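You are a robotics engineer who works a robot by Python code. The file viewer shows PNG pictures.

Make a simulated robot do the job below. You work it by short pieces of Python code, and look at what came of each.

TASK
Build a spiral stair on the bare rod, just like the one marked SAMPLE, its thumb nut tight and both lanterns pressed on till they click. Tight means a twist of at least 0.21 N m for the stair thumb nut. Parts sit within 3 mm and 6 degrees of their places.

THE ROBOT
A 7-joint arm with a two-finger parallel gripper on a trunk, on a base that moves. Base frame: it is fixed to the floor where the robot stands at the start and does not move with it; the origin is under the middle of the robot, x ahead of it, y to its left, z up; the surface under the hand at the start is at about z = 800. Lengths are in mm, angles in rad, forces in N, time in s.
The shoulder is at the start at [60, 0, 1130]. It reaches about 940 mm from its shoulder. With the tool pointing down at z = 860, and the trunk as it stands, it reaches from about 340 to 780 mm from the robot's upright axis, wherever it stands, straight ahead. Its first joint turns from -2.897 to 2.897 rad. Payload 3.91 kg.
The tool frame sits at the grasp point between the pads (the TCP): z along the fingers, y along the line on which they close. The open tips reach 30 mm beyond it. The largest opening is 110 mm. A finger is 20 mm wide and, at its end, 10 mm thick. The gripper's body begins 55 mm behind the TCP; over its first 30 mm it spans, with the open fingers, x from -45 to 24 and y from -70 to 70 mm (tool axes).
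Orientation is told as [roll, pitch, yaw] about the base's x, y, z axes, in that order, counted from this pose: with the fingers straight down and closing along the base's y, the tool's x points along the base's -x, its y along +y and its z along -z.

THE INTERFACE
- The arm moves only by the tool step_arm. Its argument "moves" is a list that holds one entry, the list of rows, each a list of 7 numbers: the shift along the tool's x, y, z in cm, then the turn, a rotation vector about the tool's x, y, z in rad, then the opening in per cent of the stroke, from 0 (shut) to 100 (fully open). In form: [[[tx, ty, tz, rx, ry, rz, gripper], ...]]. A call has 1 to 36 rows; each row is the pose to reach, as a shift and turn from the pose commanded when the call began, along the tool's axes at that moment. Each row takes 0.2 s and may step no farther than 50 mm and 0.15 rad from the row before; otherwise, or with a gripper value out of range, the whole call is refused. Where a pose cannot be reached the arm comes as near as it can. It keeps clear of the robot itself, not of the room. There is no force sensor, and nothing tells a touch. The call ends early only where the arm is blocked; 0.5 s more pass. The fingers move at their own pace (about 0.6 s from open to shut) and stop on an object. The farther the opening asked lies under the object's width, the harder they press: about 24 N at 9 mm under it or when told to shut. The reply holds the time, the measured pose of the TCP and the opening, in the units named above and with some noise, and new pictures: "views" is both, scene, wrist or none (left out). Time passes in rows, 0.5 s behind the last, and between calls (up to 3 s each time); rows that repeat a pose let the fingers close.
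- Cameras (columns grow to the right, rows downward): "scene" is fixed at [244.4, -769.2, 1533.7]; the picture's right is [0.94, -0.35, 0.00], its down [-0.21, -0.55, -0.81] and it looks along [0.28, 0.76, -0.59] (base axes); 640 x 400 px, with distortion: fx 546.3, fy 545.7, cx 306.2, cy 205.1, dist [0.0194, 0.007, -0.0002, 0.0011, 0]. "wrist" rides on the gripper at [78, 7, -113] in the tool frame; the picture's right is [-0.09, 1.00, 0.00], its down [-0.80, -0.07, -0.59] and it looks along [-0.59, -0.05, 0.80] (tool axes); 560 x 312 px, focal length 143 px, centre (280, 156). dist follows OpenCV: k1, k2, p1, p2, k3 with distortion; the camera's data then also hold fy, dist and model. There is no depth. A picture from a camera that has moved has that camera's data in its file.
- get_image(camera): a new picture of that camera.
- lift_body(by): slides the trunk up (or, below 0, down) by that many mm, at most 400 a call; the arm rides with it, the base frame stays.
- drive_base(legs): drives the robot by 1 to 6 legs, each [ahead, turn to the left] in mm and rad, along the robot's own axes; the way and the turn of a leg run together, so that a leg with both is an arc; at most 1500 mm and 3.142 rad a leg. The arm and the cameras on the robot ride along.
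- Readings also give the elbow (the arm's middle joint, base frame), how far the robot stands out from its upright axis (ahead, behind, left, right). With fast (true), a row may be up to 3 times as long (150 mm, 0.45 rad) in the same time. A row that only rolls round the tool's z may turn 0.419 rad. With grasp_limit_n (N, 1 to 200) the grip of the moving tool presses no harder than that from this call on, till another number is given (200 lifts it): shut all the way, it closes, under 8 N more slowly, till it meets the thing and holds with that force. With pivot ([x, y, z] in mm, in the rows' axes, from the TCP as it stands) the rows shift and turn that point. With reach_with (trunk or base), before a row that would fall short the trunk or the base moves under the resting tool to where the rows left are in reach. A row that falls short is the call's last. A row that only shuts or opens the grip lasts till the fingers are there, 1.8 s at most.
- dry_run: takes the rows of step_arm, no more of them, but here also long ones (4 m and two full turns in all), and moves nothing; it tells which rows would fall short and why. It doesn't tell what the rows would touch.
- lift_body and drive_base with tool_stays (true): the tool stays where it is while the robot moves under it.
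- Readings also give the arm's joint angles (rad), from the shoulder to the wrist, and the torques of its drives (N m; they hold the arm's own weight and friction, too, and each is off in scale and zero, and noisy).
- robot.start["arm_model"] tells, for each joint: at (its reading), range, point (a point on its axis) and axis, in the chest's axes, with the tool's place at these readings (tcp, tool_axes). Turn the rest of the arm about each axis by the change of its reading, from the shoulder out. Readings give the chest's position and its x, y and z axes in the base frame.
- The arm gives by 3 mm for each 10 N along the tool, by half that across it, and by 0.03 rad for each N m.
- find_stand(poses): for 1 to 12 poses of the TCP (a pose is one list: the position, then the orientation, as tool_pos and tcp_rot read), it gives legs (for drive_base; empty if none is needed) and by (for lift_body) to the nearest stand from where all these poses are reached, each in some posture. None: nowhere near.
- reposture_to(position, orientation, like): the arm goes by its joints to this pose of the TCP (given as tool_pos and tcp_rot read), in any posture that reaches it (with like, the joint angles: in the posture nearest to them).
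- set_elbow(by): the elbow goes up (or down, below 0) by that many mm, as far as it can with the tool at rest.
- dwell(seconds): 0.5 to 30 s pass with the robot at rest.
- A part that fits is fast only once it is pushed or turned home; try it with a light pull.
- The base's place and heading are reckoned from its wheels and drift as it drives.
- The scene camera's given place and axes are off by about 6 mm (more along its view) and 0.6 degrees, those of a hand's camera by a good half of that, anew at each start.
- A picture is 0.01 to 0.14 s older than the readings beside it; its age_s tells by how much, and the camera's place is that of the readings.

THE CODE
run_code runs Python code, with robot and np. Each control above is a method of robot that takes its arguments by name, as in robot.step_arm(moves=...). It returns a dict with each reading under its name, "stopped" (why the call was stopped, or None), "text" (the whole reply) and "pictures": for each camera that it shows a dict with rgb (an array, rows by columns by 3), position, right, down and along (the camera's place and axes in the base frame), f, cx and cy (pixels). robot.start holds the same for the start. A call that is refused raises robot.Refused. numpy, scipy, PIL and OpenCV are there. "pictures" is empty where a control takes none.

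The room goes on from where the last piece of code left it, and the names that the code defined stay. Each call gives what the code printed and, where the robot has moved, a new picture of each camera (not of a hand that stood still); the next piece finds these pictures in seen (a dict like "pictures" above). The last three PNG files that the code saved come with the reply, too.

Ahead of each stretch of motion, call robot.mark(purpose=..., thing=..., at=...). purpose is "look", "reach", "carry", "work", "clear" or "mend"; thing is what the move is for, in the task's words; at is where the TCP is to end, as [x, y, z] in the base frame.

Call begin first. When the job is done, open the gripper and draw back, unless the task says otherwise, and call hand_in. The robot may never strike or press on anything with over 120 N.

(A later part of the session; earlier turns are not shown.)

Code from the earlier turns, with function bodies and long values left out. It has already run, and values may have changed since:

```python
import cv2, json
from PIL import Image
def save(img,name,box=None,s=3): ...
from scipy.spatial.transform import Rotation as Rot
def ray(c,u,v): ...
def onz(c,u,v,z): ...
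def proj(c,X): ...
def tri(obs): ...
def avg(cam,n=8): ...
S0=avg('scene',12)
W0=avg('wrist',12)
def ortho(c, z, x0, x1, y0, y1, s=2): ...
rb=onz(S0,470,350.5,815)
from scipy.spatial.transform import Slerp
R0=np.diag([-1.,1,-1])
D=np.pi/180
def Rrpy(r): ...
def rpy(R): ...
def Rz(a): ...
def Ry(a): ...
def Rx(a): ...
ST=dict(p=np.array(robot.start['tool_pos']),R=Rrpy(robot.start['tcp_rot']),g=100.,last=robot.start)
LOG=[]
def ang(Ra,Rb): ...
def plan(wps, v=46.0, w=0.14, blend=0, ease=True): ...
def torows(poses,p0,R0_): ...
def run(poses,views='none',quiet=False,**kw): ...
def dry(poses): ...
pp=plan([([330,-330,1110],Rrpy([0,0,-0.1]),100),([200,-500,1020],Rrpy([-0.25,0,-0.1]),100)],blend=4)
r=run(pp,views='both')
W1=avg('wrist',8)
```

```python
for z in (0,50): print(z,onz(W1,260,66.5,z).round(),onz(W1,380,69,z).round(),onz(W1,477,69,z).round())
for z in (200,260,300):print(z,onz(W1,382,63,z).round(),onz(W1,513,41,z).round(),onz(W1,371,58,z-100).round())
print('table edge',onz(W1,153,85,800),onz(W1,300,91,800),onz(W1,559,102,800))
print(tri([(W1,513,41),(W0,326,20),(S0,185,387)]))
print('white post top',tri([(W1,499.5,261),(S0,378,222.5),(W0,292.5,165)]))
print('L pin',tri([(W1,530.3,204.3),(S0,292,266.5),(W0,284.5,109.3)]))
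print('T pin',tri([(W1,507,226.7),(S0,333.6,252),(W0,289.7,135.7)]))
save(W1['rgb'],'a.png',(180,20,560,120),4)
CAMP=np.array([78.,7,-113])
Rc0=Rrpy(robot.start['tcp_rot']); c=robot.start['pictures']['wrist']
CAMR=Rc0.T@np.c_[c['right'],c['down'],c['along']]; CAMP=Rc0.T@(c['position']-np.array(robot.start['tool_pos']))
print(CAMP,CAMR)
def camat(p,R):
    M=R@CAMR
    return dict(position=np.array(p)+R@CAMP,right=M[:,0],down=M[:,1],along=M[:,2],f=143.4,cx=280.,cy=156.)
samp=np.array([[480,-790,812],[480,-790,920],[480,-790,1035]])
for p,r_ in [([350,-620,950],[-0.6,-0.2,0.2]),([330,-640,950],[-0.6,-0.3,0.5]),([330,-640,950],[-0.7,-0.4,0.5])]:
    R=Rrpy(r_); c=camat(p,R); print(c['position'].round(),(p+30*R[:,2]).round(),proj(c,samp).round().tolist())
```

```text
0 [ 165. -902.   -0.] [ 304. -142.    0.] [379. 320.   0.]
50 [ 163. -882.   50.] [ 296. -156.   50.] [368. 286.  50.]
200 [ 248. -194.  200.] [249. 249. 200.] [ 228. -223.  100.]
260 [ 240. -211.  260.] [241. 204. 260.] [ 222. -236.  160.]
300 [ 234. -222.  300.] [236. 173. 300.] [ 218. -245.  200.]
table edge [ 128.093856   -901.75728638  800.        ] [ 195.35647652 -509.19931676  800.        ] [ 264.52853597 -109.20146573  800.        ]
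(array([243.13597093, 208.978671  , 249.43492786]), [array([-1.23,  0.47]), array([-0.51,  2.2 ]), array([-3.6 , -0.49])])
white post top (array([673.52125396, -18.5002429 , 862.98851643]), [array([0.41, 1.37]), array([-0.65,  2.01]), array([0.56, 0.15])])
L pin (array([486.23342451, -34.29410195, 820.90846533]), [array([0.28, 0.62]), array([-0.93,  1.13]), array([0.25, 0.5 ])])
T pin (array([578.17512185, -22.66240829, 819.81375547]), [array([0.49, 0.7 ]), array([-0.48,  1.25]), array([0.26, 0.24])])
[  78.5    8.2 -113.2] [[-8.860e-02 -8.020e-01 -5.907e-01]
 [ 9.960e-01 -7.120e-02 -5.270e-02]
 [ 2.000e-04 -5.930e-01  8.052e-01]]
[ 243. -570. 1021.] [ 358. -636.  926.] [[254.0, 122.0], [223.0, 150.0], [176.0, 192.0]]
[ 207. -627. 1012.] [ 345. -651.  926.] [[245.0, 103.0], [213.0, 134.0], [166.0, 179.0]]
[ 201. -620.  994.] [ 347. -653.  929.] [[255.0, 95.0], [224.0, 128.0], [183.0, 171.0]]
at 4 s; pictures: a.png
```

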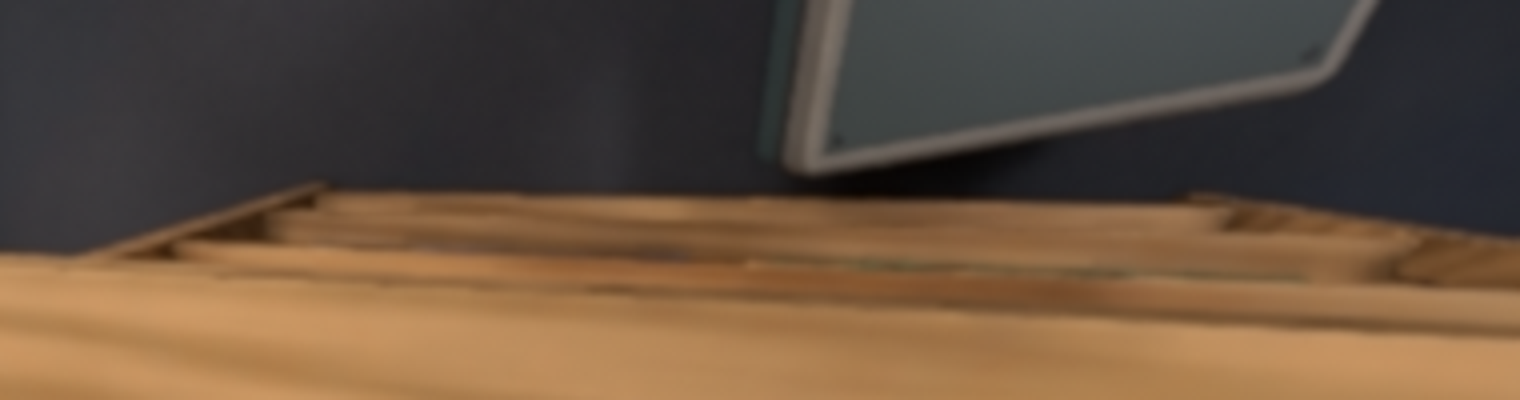

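```python
def handpts(op=110):
    pts=[]
    for sy in(-1,1):
        for x in(-10,10):
            for z in np.linspace(-55,30,6):
                pts+= [[x,sy*op/2,z],[x,sy*(op/2+(10 if z>10 else 15)),z]]
        for x in(-24,0,24):
            for z in(-55,-85,-110): pts+=[[x,sy*70,z],[x,sy*35,z],[x,0,z]]
        for z in(-60,-110): pts+=[[-46,sy*25,z],[-46,0,z]]
    for a in np.linspace(0,2*np.pi,12,endpoint=False):
        for z in(-120,-150): pts.append([40*np.cos(a),40*np.sin(a),z])
        for z in(-180,-205,-240): pts.append([58*np.cos(a),58*np.sin(a),z])
    for dx,dz in[(0,0),(15,12),(32,-8),(8,-30),(-12,-10)]:
        for dy in(-15,15): pts.append([78+dx,7+dy,-113+dz])
    return np.array(pts,float)
HP=handpts()
rng=np.random.default_rng(0); best=[]
Rcur=ST['R']
for i in range(60000):
    r_=rng.uniform([-1.2,-0.9,-0.2],[-0.1,0.2,1.0]); R=Rrpy(r_)
    a=rng.uniform(135,175)*D; d=rng.uniform(200,300); cp=np.array([480+d*np.cos(a),-790+d*np.sin(a),rng.uniform(950,1010)])
    p=cp-R@CAMP; c=camat(p,R); uv=proj(c,samp)
    if uv[:,0].min()<30 or uv[:,0].max()>280 or uv[:,1].max()>135 or uv[:,1].min()<45 or uv[0,1]>95: continue
    H=HP@R.T+p
    if H[:,2].min()<850 or np.hypot(H[:,0]-480,H[:,1]+790).min()<150: continue
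    w=p-205*R[:,2]
    if np.linalg.norm(w-[60,0,1130])>700: continue
    best.append((np.linalg.norm(uv[0]-uv[2]),p,r_,cp,uv))
best.sort(key=lambda x:-x[0])
for b in best[:5]: print(round(b[0]),b[1].round(),b[2].round(2),b[3].round(),b[4].round().tolist())
```

```text
186 [ 357. -595.  919.] [-0.76  0.05  0.95] [ 245. -606.  999.] [[236.0, 53.0], [173.0, 55.0], [50.0, 58.0]]
178 [ 365. -596.  919.] [-0.72  0.13  0.81] [ 260. -589. 1008.] [[235.0, 74.0], [177.0, 76.0], [57.0, 78.0]]
178 [ 356. -602.  925.] [-0.7  -0.03  0.9 ] [ 243. -616. 1003.] [[228.0, 59.0], [169.0, 70.0], [53.0, 90.0]]
168 [ 379. -587.  923.] [-0.74 -0.15  0.77] [ 258. -590.  989.] [[226.0, 52.0], [167.0, 70.0], [65.0, 102.0]]
166 [ 388. -590.  929.] [-0.74 -0.03  0.74] [ 273. -583. 1004.] [[237.0, 60.0], [180.0, 71.0], [74.0, 90.0]]
at 4 s; pictures: none, as the robot has not moved
```

```python
pp=plan([([365,-597,925],Rrpy([-0.73,0.05,0.82]),100)],blend=2)
print(len(pp),dry(pp))
robot.mark(purpose='look',thing='the SAMPLE stair',at=[365,-597,925])
r=run(pp,views='both')
W2=avg('wrist',12)
def virt(c,target,f=900,w=700,h=1000,up=(0,0,1)):
    a=np.array(target,float)-c['position']; a/=np.linalg.norm(a); rr=np.cross(a,up); rr/=np.linalg.norm(rr); dd=np.cross(a,rr)
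    U,V=np.meshgrid(np.arange(w)-w/2,np.arange(h)-h/2)
    X=c['position']+100*(a+U[...,None]/f*rr+V[...,None]/f*dd)
    uv=proj(c,X.reshape(-1,3)).reshape(h,w,2).astype(np.float32)
    img=np.clip(cv2.remap(c['rgb'].astype(np.float32),uv[...,0],uv[...,1],cv2.INTER_CUBIC),0,255).astype(np.uint8)
    return dict(rgb=img,position=c['position'],right=rr,down=dd,along=a,f=f,cx=w/2,cy=h/2)
V2=virt(W2,[480,-790,915],1100,900,1100); Image.fromarray(V2['rgb']).save('a.png')
```

```text
10 every row is in reach
t 6.2 pos [ 364.3 -595.8  924.4] err [-0.7  1.2 -0.6] rot err [ 0.24  0.09 -0.13] open 109.7 q [1.459, 0.911, 0.405, 1.688, -0.134, -0.077, -2.009] tau [0.25, -21.0, 3.45, -4.8, -0.2, -0.89, -0.03] chest [0.9, -0.1, 1128.8]
at 6 s; pictures: scene, wrist, a.png
```

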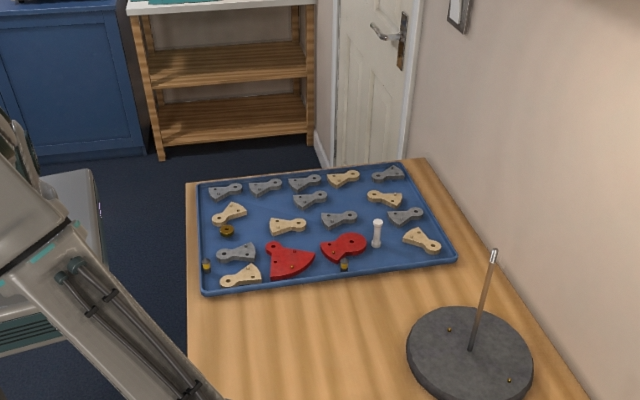

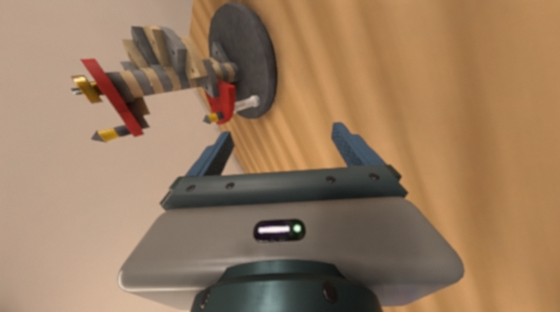

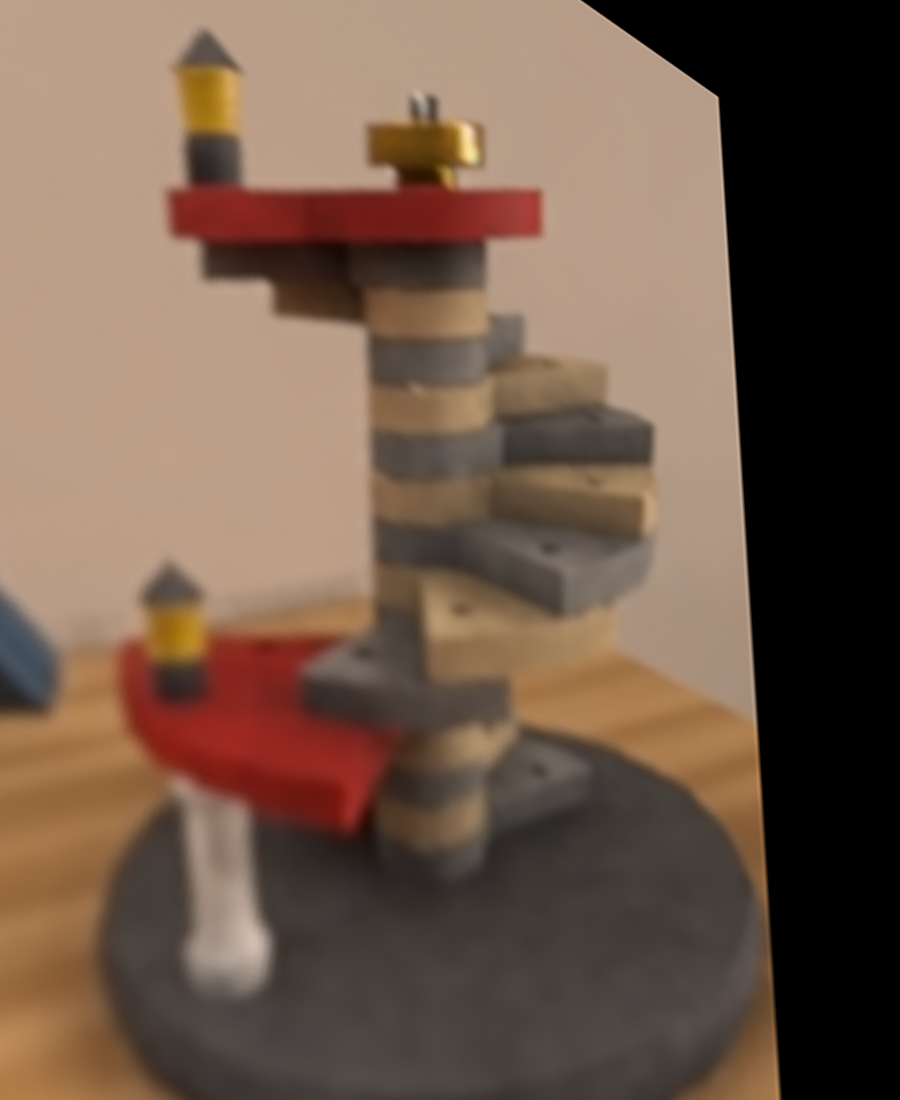

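```python
print('post foot',tri([(V2,229,965),(W0,620/8,70+445/8)]))
print('lantern tip',tri([(V2,169,560),(W0,305/8,70+597/8)]))
print('top lantern tip',tri([(V2,205,28),(W0,88/8,70+832/8)]))
# base rim points in V2
rim=[(100,940),(118,1000),(170,1050),(760,910),(735,820),(660,760),(560,728),(130,845)]
for z in (812,815,818):
    Q=np.array([onz(V2,u,v,z)[:2] for u,v in rim]); s=np.linalg.lstsq(np.c_[2*Q,np.ones(len(Q))],(Q**2).sum(1),rcond=None)[0]
    print(z,s[:2],np.sqrt(s[2]+s[0]**2+s[1]**2))
V2b=virt(W2,[480,-790,860],2400,1200,1000); Image.fromarray(V2b['rgb']).save('a.png')
V2c=virt(W2,[480,-790,990],2400,1200,1000); Image.fromarray(V2c['rgb']).save('b.png')
```

```text
post foot (array([ 476.73713497, -710.76749217,  820.3651416 ]), [array([ 0.69, -8.69]), array([ 0.59, -0.52])])
lantern tip (array([ 486.06337557, -706.83544786,  927.30995337]), [array([-0.78,  2.82]), array([-0.34,  0.15])])
top lantern tip (array([ 513.19031946, -723.40601247, 1024.59244086]), [array([-57.62, 105.58]), array([-24.98,   4.07])])
812 [ 486.04388892 -789.31073542] 102.2561243314215
815 [ 482.49566977 -786.32744194] 100.68777886621103
818 [ 478.94745061 -783.34414845] 99.11943340099835
at 6 s; pictures: a.png, b.png
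```

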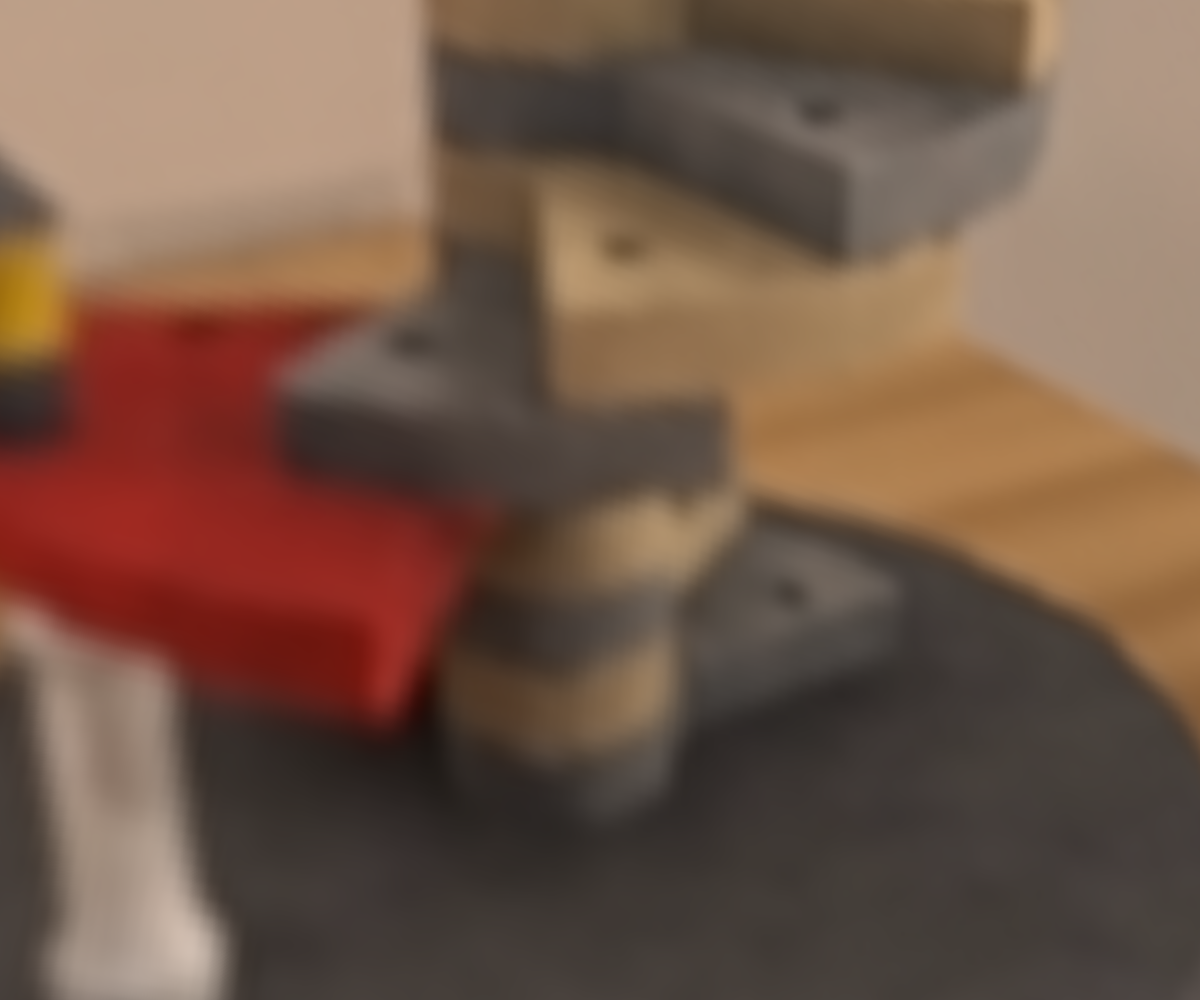

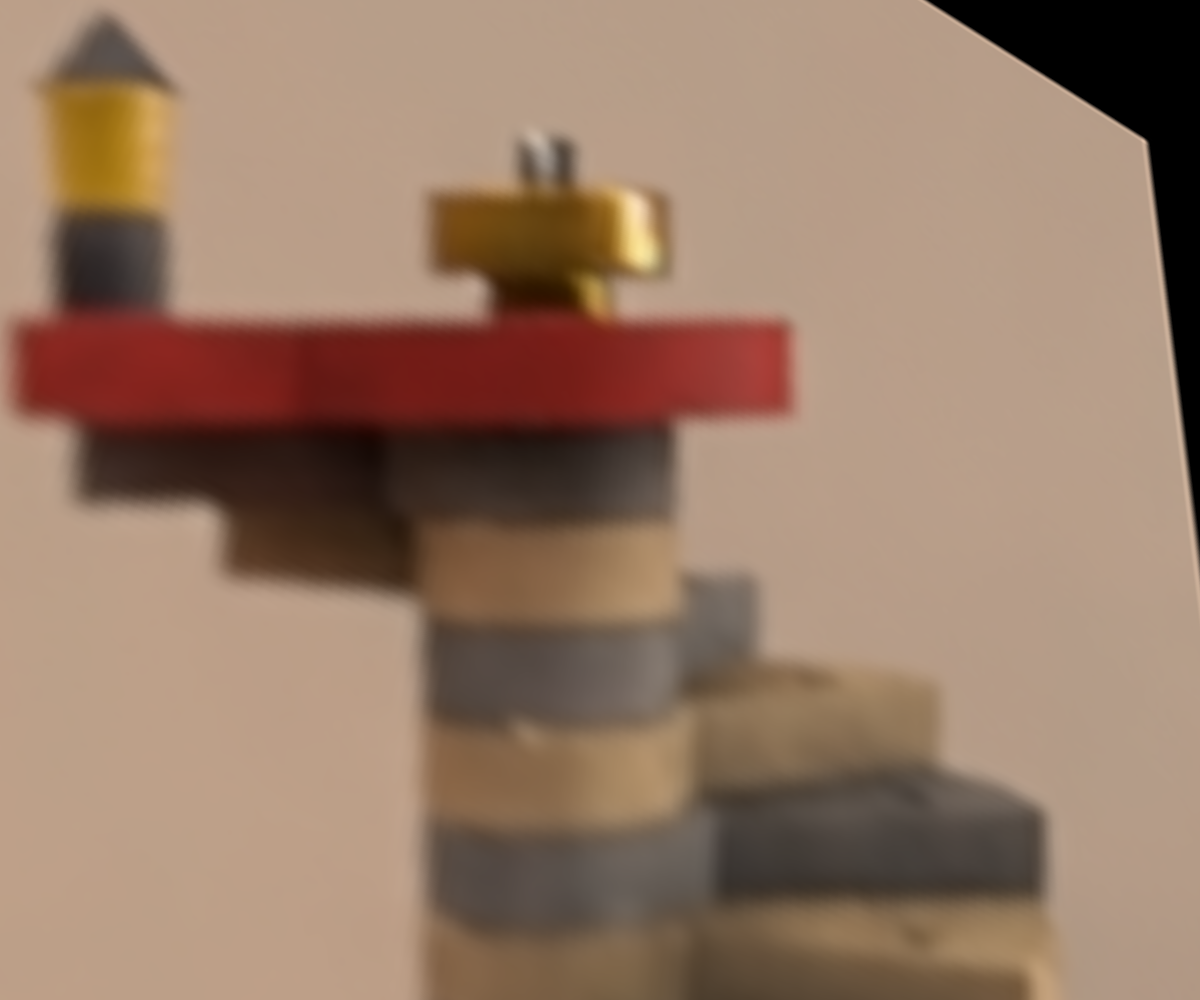

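```python
ax=np.array([482.5,-786.3])
def oncyl(c,u,v,ax,rad):
    r=ray(c,u,v);p=c['position']; d=p[:2]-ax
    A=r[:2]@r[:2];B=2*d@r[:2];C=d@d-rad**2; t=(-B-np.sqrt(B*B-4*A*C))/2/A
    return p+t*r
for v in (243,290,340,387,434,477,527): print(v,oncyl(V2,425,v,ax,16).round(1))
for u,v in ((560,822),(560,755),(560,673),(580,590)): print(v,oncyl(V2b,u,v,ax,16).round(1))
print('top',oncyl(V2c,550,322,ax,30),oncyl(V2c,550,422,ax,30),'nut',oncyl(V2c,550,190,ax,15),oncyl(V2c,550,275,ax,15),'rod',oncyl(V2c,546,132,ax,2))
dist=np.linalg.norm(W2['position'][:2]-ax); print(dist,'hub',(678-425)/2400*dist,'nut',(668-430)/2400*dist,'rod',(575-518)/2400*dist,'disc',(793-548)/2400*dist,'boss',(612-490)/2400*dist)
def pol(P,ax): d=P[:2]-ax; return round(np.hypot(*d),1),round(np.degrees(np.arctan2(d[1],d[0]))%360,1)
for n,(c,u,v),k in [('t1',(V2b,790,593),1),('land',(V2b,195,328),6),('t6',(V2b,410,343),7),('t7',(V2b,623,245),8),('t8',(V2b,820,107),9),('t9',(V2c,915,935),10),('t10',(V2c,912,793),11)]:
    print(n,[pol(onz(c,u,v,815+h*k),ax) for h in(11.5,12,12.5)])
print('post',pol(onz(V2,229,968,815),ax))
```

```text
243 [ 471.6 -774.6  999.4]
290 [ 471.7 -774.5  988.1]
340 [ 471.7 -774.5  975.8]
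387 [ 471.8 -774.4  963.9]
434 [ 471.9 -774.4  951.6]
477 [ 471.9 -774.3  940.2]
527 [ 472.  -774.2  926.5]
822 [ 471.2 -775.   817.8]
755 [ 471.2 -775.   828.8]
673 [ 471.1 -775.1  842. ]
590 [ 469.3 -777.2  854.7]
code10:5: RuntimeWarning: invalid value encountered in sqrt
  A=r[:2]@r[:2];B=2*d@r[:2];C=d@d-rad**2; t=(-B-np.sqrt(B*B-4*A*C))/2/A
top [ 460.58007068 -765.81789321 1011.62985273] [ 460.58940755 -765.80790546 1000.51162769] nut [ 472.14417369 -775.44841664 1027.26991089] [ 472.15304129 -775.43996107 1017.35602819] rod [nan nan nan]
297.59887432582804 hub 31.37188133518104 nut 29.511888370644613 rod 7.0679732652384155 disc 30.379885087428278 boss 15.127942778229592
t1 [(np.float64(49.2), np.float64(274.7)), (np.float64(48.5), np.float64(274.0)), (np.float64(47.8), np.float64(273.3))]
land [(np.float64(50.7), np.float64(43.8)), (np.float64(49.3), np.float64(52.2)), (np.float64(48.9), np.float64(60.9))]
t6 [(np.float64(33.8), np.float64(105.7)), (np.float64(40.8), np.float64(113.1)), (np.float64(48.2), np.float64(118.2))]
t7 [(np.float64(26.3), np.float64(155.0)), (np.float64(36.8), np.float64(150.2)), (np.float64(47.4), np.float64(147.6))]
t8 [(np.float64(32.7), np.float64(216.9)), (np.float64(37.4), np.float64(193.9)), (np.float64(46.5), np.float64(177.9))]
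t9 [(np.float64(51.8), np.float64(254.1)), (np.float64(44.2), np.float64(230.8)), (np.float64(45.7), np.float64(204.2))]
t10 [(np.float64(83.0), np.float64(280.3)), (np.float64(59.2), np.float64(264.9)), (np.float64(44.3), np.float64(234.9))]
post (np.float64(74.9), np.float64(92.7))
at 6 s; pictures: none, as the robot has not moved
```

```python
for c,r in [(W0,robot.start),(W1,LOG[0][2]),(W2,LOG[1][2])]:
    for cc in (c,r['pictures']['wrist']):
        R=Rrpy(r['tcp_rot']); M=R.T@np.c_[cc['right'],cc['down'],cc['along']]
        print((R.T@(cc['position']-np.array(r['tool_pos']))).round(2),(Rot.from_matrix(M@CAMR.T).as_rotvec()/D).round(3), cc['position'])
AM=robot.start['arm_model']; QA=np.array(AM['at']); QR=np.array(AM['range']); AP=np.array(AM['point']); AA=np.array(AM['axis']); AA/=np.linalg.norm(AA,axis=1)[:,None]
def fk(q,chest=(1,0,1128.7),full=False):
    R=np.eye(3);t=np.zeros(3); pts=[];axs=[]
    for i in range(7):
        pts.append(R@AP[i]+t); axs.append(R@AA[i])
        Ri=Rot.from_rotvec(AA[i]*(q[i]-QA[i])).as_matrix()
        t=t+R@(AP[i]-Ri@AP[i]); R=R@Ri
    p=R@np.array(AM['tcp'])+t+chest; Rt=R@np.array(AM['tool_axes']).T
    if full: return p,Rt,np.array(pts)+chest,np.array(axs)
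    return p,Rt
for r in [robot.start,LOG[0][2],LOG[1][2]]:
    p,R=fk(r['joint angles'],np.array(r['chest position'])); print(p.round(1),r['tool_pos'],rpy(R).round(4),r['tcp_rot'])
print(W2['raw'][0].keys())
save(W2['rgb'],'a.png',(150,100,420,220),6)
```

```text
[  78.5    8.2 -113.2] [ 0. -0.  0.] [ 339.3  -35.7 1257.6]
[  78.5    8.2 -113.2] [ 0. -0. -0.] [ 339.3  -35.7 1257.6]
[  76.98    6.72 -114.31] [-0.051 -0.128 -0.065] [ 126.  -457.2 1128.2]
[  76.98    6.72 -114.31] [-0.051 -0.128 -0.065] [ 126.  -457.2 1128.2]
[  78.11    7.52 -113.04] [ 0.043 -0.002 -0.052] [ 254.7 -594.8 1007.6]
[  78.11    7.52 -113.04] [ 0.043 -0.002 -0.052] [ 254.7 -594.8 1007.6]
[ 418.5  -43.3 1143.9] [417.8, -43.9, 1144.4] [-0.0008 -0.0015 -0.001 ] [0.0, 0.0, 0.0]
[ 199.9 -499.3 1018.8] [199.2, -499.1, 1019.0] [-2.457e-01  2.000e-04 -1.001e-01] [-0.247, 0.0, -0.099]
[ 365.5 -595.3  923.4] [364.3, -595.8, 924.4] [-0.7253  0.0471  0.8169] [-0.726, 0.048, 0.818]
dict_keys(['stopped', 'text', 'taken', 'pictures'])
at 6 s; pictures: a.png
```

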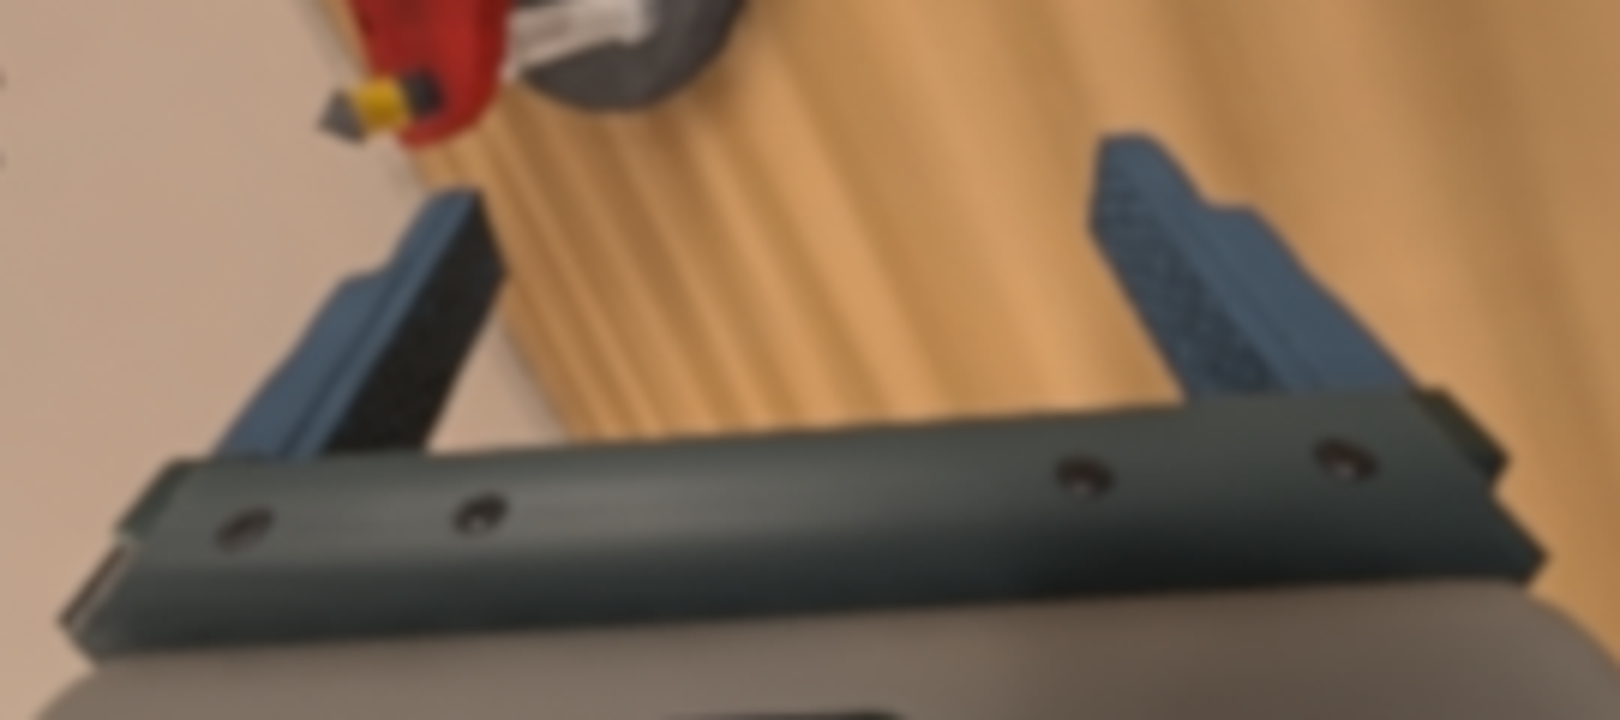

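```python
CAMP=np.array([77.9,7.4,-113.4])
def toolpose(c):
    R=np.c_[c['right'],c['down'],c['along']]@CAMR.T
    U,_,Vt=np.linalg.svd(R); R=U@Vt
    return np.array(c['position'])-R@CAMP,R
for c,l in [(W0,None),(W1,LOG[0]),(W2,LOG[1])]:
    p,R=toolpose(c); print(p.round(2), rpy(R).round(4), None if l is None else (l[0],(Rot.from_matrix(R@l[1].T).as_rotvec()/D).round(2)))
p0,_=toolpose(W0)
def ony(c,u,v,y):
    r=ray(c,u,v); p=np.array(c['position']); return p+r*(y-p[1])/r[1]
def T(u,v,y,off=np.zeros(2)): return (R0.T@(ony(S0,140+u/6+off[0],v/6+off[1],p0[1]+y)-p0)).round(1)
print('tip corners pred',(proj(S0,[p0+R0@np.array(q) for q in ([10,-65,30],[-10,-65,30],[10,55,30],[-10,55,30])])-[140,0])*6)
off=(np.array(proj(S0,p0+R0@np.array([0,-65,30]))[0])-[140+703/6,966/6]); print(off)
for n,u,v,y in [('cam left',130,280,-7),('cam bottom',205,365,-7),('cam right',272,300,-7),('cam top',195,238,-7),('stalk low',272,292,7),('stalk root',430,275,7),('cable',200,170,7),('flangeL',430,265,0),('flangeR',730,240,0),('bump low',797,505,-15),('bump top',795,370,-15),('body L',568,550,-60),('body R',757,525,-60),('body top',560,460,-60),('rail L',570,638,-65),('rail R',762,608,-65),('step',655,872,-70),('step',743,862,-70),('carr',635,705,-70),('wristL',420,5,-40),('wristR',712,5,-40)]:
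    print(n,T(u,v,y,off))
```

```text
[ 417.2  -43.1 1144.2] [-0.  0. -0.] None
[ 200.35 -499.43 1020.17] [-0.2461 -0.0019 -0.0973] (array([ 200., -500., 1020.]), array([ 0.21, -0.13,  0.15]))
[ 364.27 -596.06  924.08] [-0.7267  0.0486  0.8187] (array([ 365., -597.,  925.]), array([ 0.19,  0.08, -0.08]))
tip corners pred [[677.68600291 982.46379712]
 [756.82224664 967.40060273]
 [555.69252278 762.12251378]
 [627.55715853 749.99737167]]
[2.39904012 1.48440748]
cam left [ 103.9   -7.  -133.5]
cam bottom [  90.6   -7.  -112.5]
cam right [  74.    -7.  -125.2]
cam top [  88.8   -7.  -140.9]
stalk low [  71.9    7.  -121.9]
stalk root [  35.8    7.  -121.3]
cable [  83.9    7.  -150.8]
flangeL [  36.8   -0.  -126.1]
flangeR [ -33.8   -0.  -123.2]
bump low [-43.2 -15.  -62.2]
bump top [-43.9 -15.  -96. ]
body L [ 23.9 -60.  -80.4]
body R [-20.  -60.  -79.6]
body top [  24.   -60.  -101.6]
rail L [ 26.1 -65.  -61.7]
rail R [-18.8 -65.  -61.6]
step [ 11.5 -70.   -1.2]
step [-10.  -70.    0.4]
carr [ 13.5 -70.  -45.2]
wristL [  40.9  -40.  -194.3]
wristR [ -20.9  -40.  -188.2]
at 6 s; pictures: none, as the robot has not moved
```

```python
TH=42*D
def Rlean(alpha,th=TH):  # camera on top, wrist toward azimuth alpha (deg)
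    return Rz(alpha*D)@Ry(th)@R0
print(Rlean(0).round(2))
CORNER=np.array([-10.,0,30])
def ik(p,R,q0,chest=(0,0,1129.3),head=0.,it=60,pull=True):
    q=np.array(q0,float); Rh=Rz(head); p=Rh.T@(np.array(p)-chest); R=Rh.T@R
    for k in range(it):
        pp,RR,pts,axs=fk(q,np.zeros(3),True)
        e=np.r_[(p-pp)/300,Rot.from_matrix(R@RR.T).as_rotvec()]
        J=np.vstack([np.cross(axs,pp-pts).T/300,axs.T])
        Ji=J.T@np.linalg.inv(J@J.T+1e-4*np.eye(6))
        dq=Ji@e
        if pull and k<it-12:
            g=np.zeros(7); g[2]=-0.3*q[2]
            m=0.5; g-=np.maximum(q-(QR[:,1]-m),0); g+=np.maximum((QR[:,0]+m)-q,0)
            dq+=(np.eye(7)-Ji@J)@g
        q=np.clip(q+dq*min(1,0.3/max(abs(dq).max(),1e-9)),QR[:,0],QR[:,1])
    return q,np.linalg.norm(e[:3])*300,np.linalg.norm(e[3:])
rod=np.array([700,-312.])
cases=[('t1',rod,817,119.5),('t2',rod,829,140),('t2b',rod,829,149.5),('t2top',rod,1045,149.5),('t3',rod,841,89.5),('t5b',rod,865,70),('t6b',rod,890,62),('G11',[456,277],805,188),('G9',[548,262],805,186),('G7',[630,180],805,186),('B5',[735,233],805,184),('G1',[790,205],805,185),('B14',[390,-20],805,97),('G13',[400,52],805,82),('G8',[637,85],805,90)]
for name,ch,hd in [('arc',np.array([45,-4,1129.3]),-10*D),('right',np.array([22,-155,1129.3]),-10*D)]:
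    print(name)
    for n,xy,z,al in cases:
        R=Rlean(al); p=np.r_[xy,z]-R@CORNER; out=[]
        for q0 in ([0.2,0.5,0,1.6,1.2,1.0,-2.4],[0.2,0.5,0,1.6,-1.2,-0.6,-1.4],[0.2,0.5,0,1.6,-1.2,0.6,-1.4],[0.2,0.5,0,1.6,1.2,-0.6,-2.4]):
            q,ep,er=ik(p,R,q0,ch,hd)
            if ep<0.5 and er<0.005 and not any(abs(q-o).max()<0.2 for o in out): out.append(q)
        print(n,[o.round(2).tolist() for o in out])
```

```text
[[-0.74  0.   -0.67]
 [ 0.    1.    0.  ]
 [ 0.67  0.   -0.74]]
arc
t1 [[-0.33, 1.2, -0.68, 1.6, 0.18, 0.03, -2.26], [-0.32, 1.19, -0.67, 1.6, -0.27, 0.03, -1.83], [0.14, 1.04, -0.0, 1.6, -1.74, 0.48, -0.78]]
t2 [[-0.08, 1.03, -0.41, 1.72, -0.08, -0.24, -2.54], [0.29, 0.98, 0.09, 1.72, -2.4, 0.37, -0.55]]
t2b [[0.03, 1.0, -0.32, 1.73, -0.32, -0.32, -2.55], [0.54, 1.02, 0.37, 1.73, -2.51, 0.41, -0.8]]
t2top [[0.28, 0.55, 0.02, 1.75, -0.58, 0.12, -2.5], [0.02, 0.57, -0.33, 1.75, -2.4, -0.14, -0.58]]
t3 [[0.06, 1.12, -0.01, 1.31, -1.04, 0.84, -1.02]]
t5b [[0.06, 1.2, -0.0, 1.04, -0.81, 1.16, -1.02]]
t6b [[0.07, 1.22, -0.0, 0.91, -0.73, 1.31, -1.02]]
G11 [[-1.53, 0.97, -0.45, 2.3, 0.48, -0.55, -2.59], [-1.08, 0.89, 0.03, 2.3, -2.39, 0.79, 0.03]]
G9 [[-1.33, 1.0, -0.49, 2.14, 0.31, -0.46, -2.58], [-0.83, 0.92, 0.07, 2.14, -2.43, 0.7, -0.16]]
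G7 [[-1.0, 1.0, -0.44, 2.06, 0.03, -0.51, -2.58], [-0.36, 0.96, 0.29, 2.06, -2.59, 0.7, -0.42]]
B5 [[-0.95, 1.12, -0.45, 1.63, 0.03, -0.2, -2.54], [-0.63, 1.05, 0.0, 1.63, -2.31, 0.35, -0.51]]
G1 [[-0.78, 1.15, -0.37, 1.47, -0.13, -0.13, -2.52], [-0.54, 1.11, 0.0, 1.47, -2.25, 0.24, -0.67]]
B14 [[-1.34, 1.1, -0.68, 2.4, -0.08, 0.19, -0.94], [-0.49, 0.91, 0.18, 2.4, 1.7, -0.84, -2.88], [-0.66, 0.89, 0.0, 2.4, -1.37, 0.69, 0.23]]
G13 [[-0.83, 0.91, -0.07, 2.17, -0.72, 0.74, -0.12], [-1.03, 0.94, -0.29, 2.17, -0.47, 0.64, -0.35], [-0.28, 1.02, 0.54, 2.17, 1.97, -1.15, -2.91]]
G8 [[-0.62, 1.14, -0.01, 1.41, -0.74, 1.09, -0.61]]
right
t1 [[-0.52, 1.13, -0.54, 1.61, -0.84, 0.27, -1.12], [-0.45, 1.1, -0.43, 1.61, -1.06, 0.33, -0.97], [-0.14, 1.04, 0.0, 1.61, -1.49, 0.61, -0.78]]
t2 [[-0.5, 1.07, -0.57, 1.77, 0.25, -0.15, -2.54], [-0.08, 0.96, -0.0, 1.77, -2.08, 0.45, -0.54]]
t2b [[-0.39, 1.02, -0.47, 1.82, 0.03, -0.27, -2.55], [0.02, 0.95, 0.06, 1.82, -2.39, 0.43, -0.45]]
t2top [[-0.14, 0.51, -0.14, 1.83, -1.05, 0.23, -1.77]]
t3 [[-0.18, 1.13, -0.01, 1.29, -0.92, 0.99, -0.92]]
t5b [[-0.17, 1.21, -0.0, 1.01, -0.71, 1.29, -0.89]]
t6b [[-0.15, 1.23, -0.0, 0.89, -0.65, 1.44, -0.88]]
G11 [[-1.82, 1.18, -0.73, 1.85, 0.64, -0.05, -2.52], [-1.25, 0.98, 0.0, 1.85, -1.85, 0.6, -0.45]]
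G9 [[-1.59, 1.2, -0.7, 1.7, 0.5, -0.02, -2.51], [-1.09, 1.03, 0.0, 1.7, -1.83, 0.52, -0.62]]
G7 [[-1.27, 1.13, -0.56, 1.7, 0.26, -0.16, -2.54], [-0.86, 1.03, 0.0, 1.7, -2.1, 0.44, -0.54]]
B5 [[-1.03, 1.28, -0.39, 1.16, -0.62, 0.21, -1.79], [-0.83, 1.24, 0.0, 1.16, -1.32, 0.39, -1.38]]
G1 [[-0.83, 1.32, -0.18, 0.98, -0.77, 0.29, -1.88], [-0.74, 1.31, 0.01, 0.98, -1.09, 0.36, -1.71]]
B14 [[-1.03, 0.93, -0.07, 2.07, -0.73, 0.79, -0.21], [-0.46, 1.06, 0.59, 2.07, 1.94, -1.23, -2.99]]
G13 [[-1.01, 1.01, -0.01, 1.78, -0.45, 1.04, -0.24], [-0.46, 1.19, 0.71, 1.78, 2.12, -1.42, -2.95]]
G8 [[-0.8, 1.38, -0.0, 0.82, -0.58, 1.45, -0.72]]
at 6 s; pictures: none, as the robot has not moved
```

```python
pb,Rb=toolpose(W2)
robot.mark(purpose='reach',thing='the tray and the bare rod',at=[301,-655,925])
r=robot.drive_base(legs=[[45,-0.17]]); print(r['text'])
W3=avg('wrist',8); pa,Ra=toolpose(W3)
dR=Ra@Rb.T; ST['p']=pa+dR@(ST['p']-pb); ST['R']=dR@ST['R']; ST['last']=r
print(pa,rpy(Ra),Rot.from_matrix(dR).as_rotvec(),ST['p'])
V3=virt(W3,[480,-790,915],1100,900,1100); Image.fromarray(V3['rgb']).save('a.png')
```

```text
t: 7.5
tool_pos: [304.9, -650.3, 926.5]
tcp_rot: [-0.727, 0.048, 0.65]
opening: 109.7
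joint angles: [1.459, 0.909, 0.405, 1.686, -0.134, -0.077, -2.007]
joint torques: [-0.19, -21.37, 2.98, -5.12, -0.1, -0.83, 0.0]
elbow: [101.4, -335.3, 1339.3]
trunk travel left (down, up): [-575.0, 35.0]
robot x, y, heading: [41.8, -3.4, -0.173]
stands out: [422.0, 254.0, 258.0, 649.0]
chest position: [45.5, -4.2, 1130.5]
chest axes: [[0.9862, -0.1657, 0.0], [0.1657, 0.9862, 0.0003], [-0.0001, -0.0003, 1.0]]
[ 307.2634725  -651.20742913  924.68099329] [-0.72501082  0.0466707   0.65123401] [ 0.00254034 -0.00027728 -0.16755316] [ 307.82877215 -652.25702596  925.6016776 ]
at 8 s; pictures: scene, wrist, a.png
```

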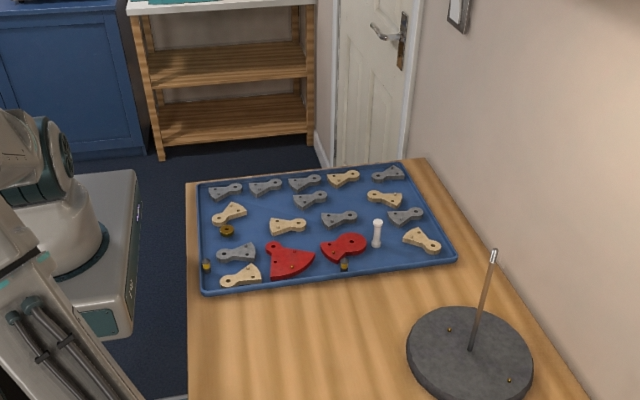

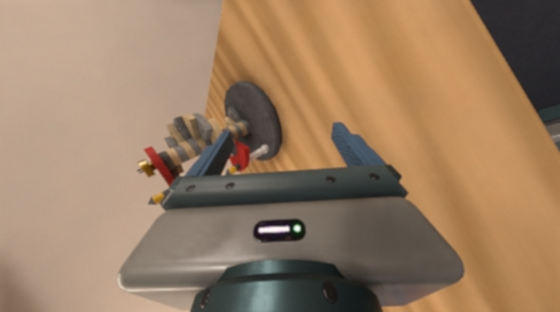

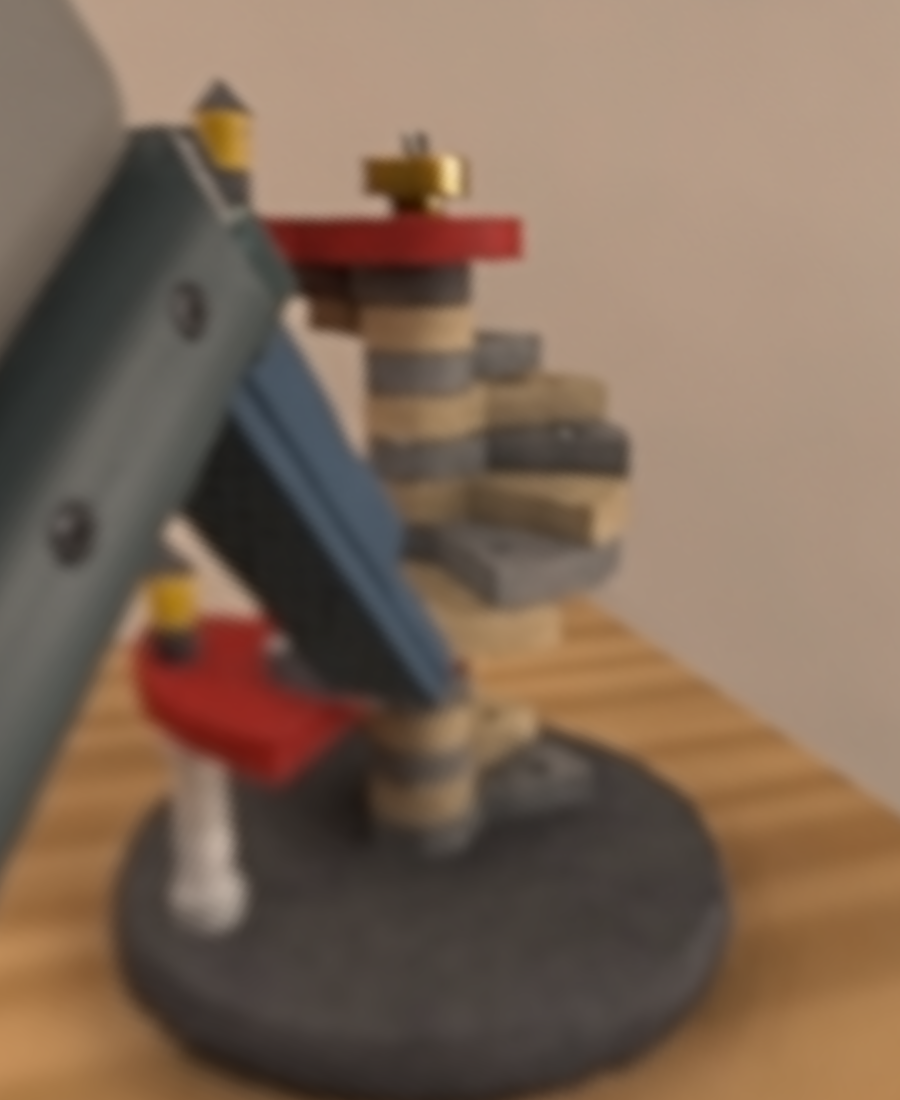

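```python
def RleanB(alpha,th): return Rz((alpha-180)*D)@Ry(-th)@R0   # camera below, wrist toward azimuth alpha
RP=RleanB(205,30*D); print(RP.round(2))
p1=np.array([625,-350,1075.]); c=camat(p1,RP); print(c['position'],proj(c,[[700,-312,1034],[700,-312,815],[688,-263,818],[719,-385,818],[673,-18,863]]).round())
pp=plan([([420,-540,1010],Rrpy([-0.4,-0.15,0.55]),100),(p1,RP,100)],blend=3)
print(len(pp),dry(pp))
print('min dist sample/rod',min(np.hypot(*((HP@R.T+p)[:,:2]-[482,-786]).T).min() for p,R,g in pp),min(np.hypot(*((HP@R.T+p)[:,:2]-[700,-312]).T).min() for p,R,g in pp))
robot.mark(purpose='reach',thing='the white post',at=[673,-18,870])
r=run(pp,views='both')
W4=avg('wrist',8); S4=avg('scene',8); print(toolpose(W4)[0],fk(r['joint angles'],np.zeros(3))[0]@Rz(-0.1665).T+r['chest position'])
save(W4['rgb'],'a.png',(130,0,430,200),5)
```

```text
[[-0.78 -0.42  0.45]
 [-0.37  0.91  0.21]
 [-0.5   0.   -0.87]]
[ 509.34238765 -395.76703376 1134.25728079] [[284. 151.]
 [279.  62.]
 [301.  65.]
 [244.  60.]
 [388. 101.]]
14 every row is in reach
min dist sample/rod 147.56008107969862 74.24610841698568
t 10.8 pos [ 623.8 -350.6 1076.8] err [-1.2 -0.6  1.8] rot err [ 0.08  0.07 -0.02] open 109.7 q [0.831, 0.675, 0.41, 1.503, 0.309, 0.799, -1.328] tau [0.45, -18.89, 2.72, -6.89, 0.37, -0.27, -0.02] chest [45.6, -3.8, 1130.9]
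[ 625.53699327 -350.76346114 1076.0929893 ] [ 625.28636308 -350.13466494 1077.72661458]
at 11 s; pictures: scene, wrist, a.png
```

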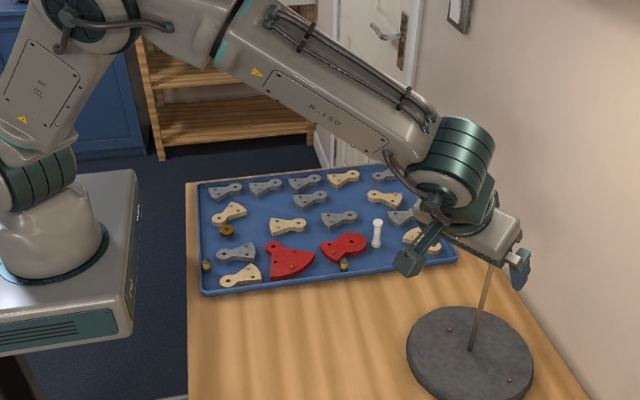

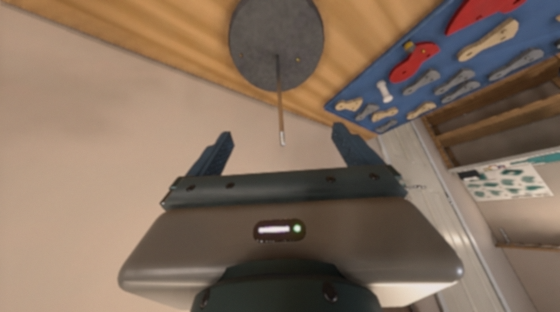

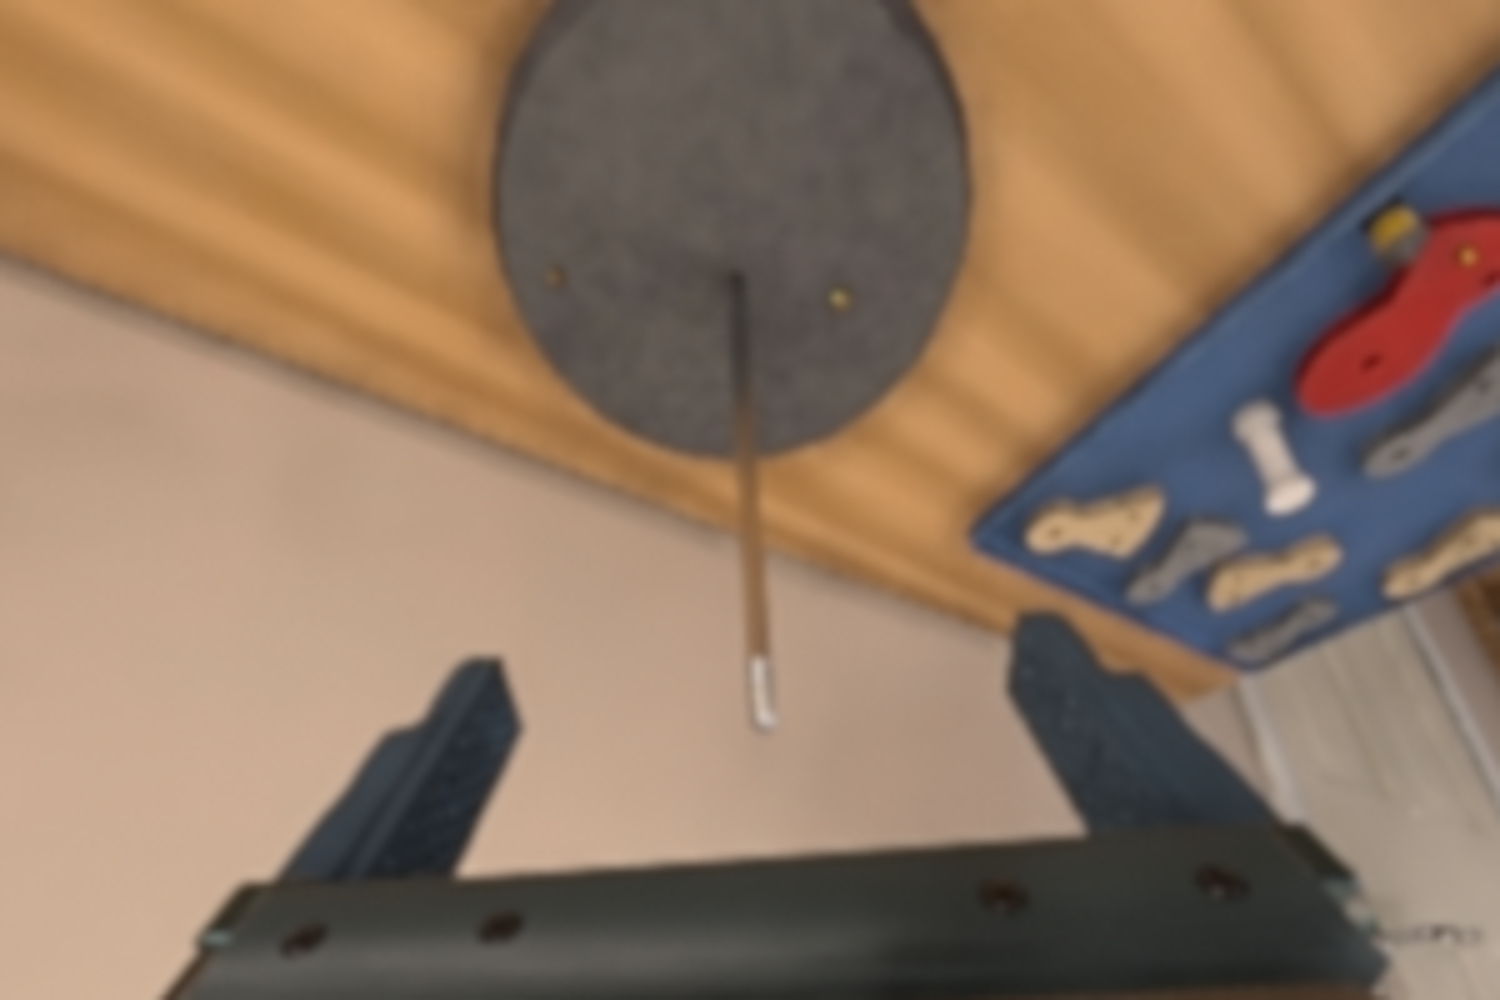

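```python
p2=np.array([632,-38,935.])
pp=plan([([618,-230,1060],RP,80),(p2,RP,45)],blend=3)
print(len(pp),dry(pp),'rod',min(np.hypot(*((HP@R.T+p)[:,:2]-[695,-316]).T).min() for p,R,g in pp))
r=run(pp,views='both')
W5=avg('wrist',8); S5=avg('scene',8); print(toolpose(W5)[0])
save(W5['rgb'],'a.png',(130,0,530,200),4)
save(S5['rgb'],'b.png',(290,130,440,280),6)
```

```text
11 every row is in reach rod 30.534274915126858
t 14.0 pos [632.7 -39.6 934.5] err [ 0.7 -1.6 -0.5] rot err [-0.04 -0.04 -0.33] open 50.0 q [0.386, 0.7, 0.485, 2.058, 0.426, 0.021, -1.091] tau [0.25, -16.41, 3.18, -3.83, -0.12, -0.36, -0.02] chest [45.7, -4.0, 1130.9]
[634.97138991 -40.64284355 935.26478582]
at 14 s; pictures: scene, wrist, a.png, b.png
```

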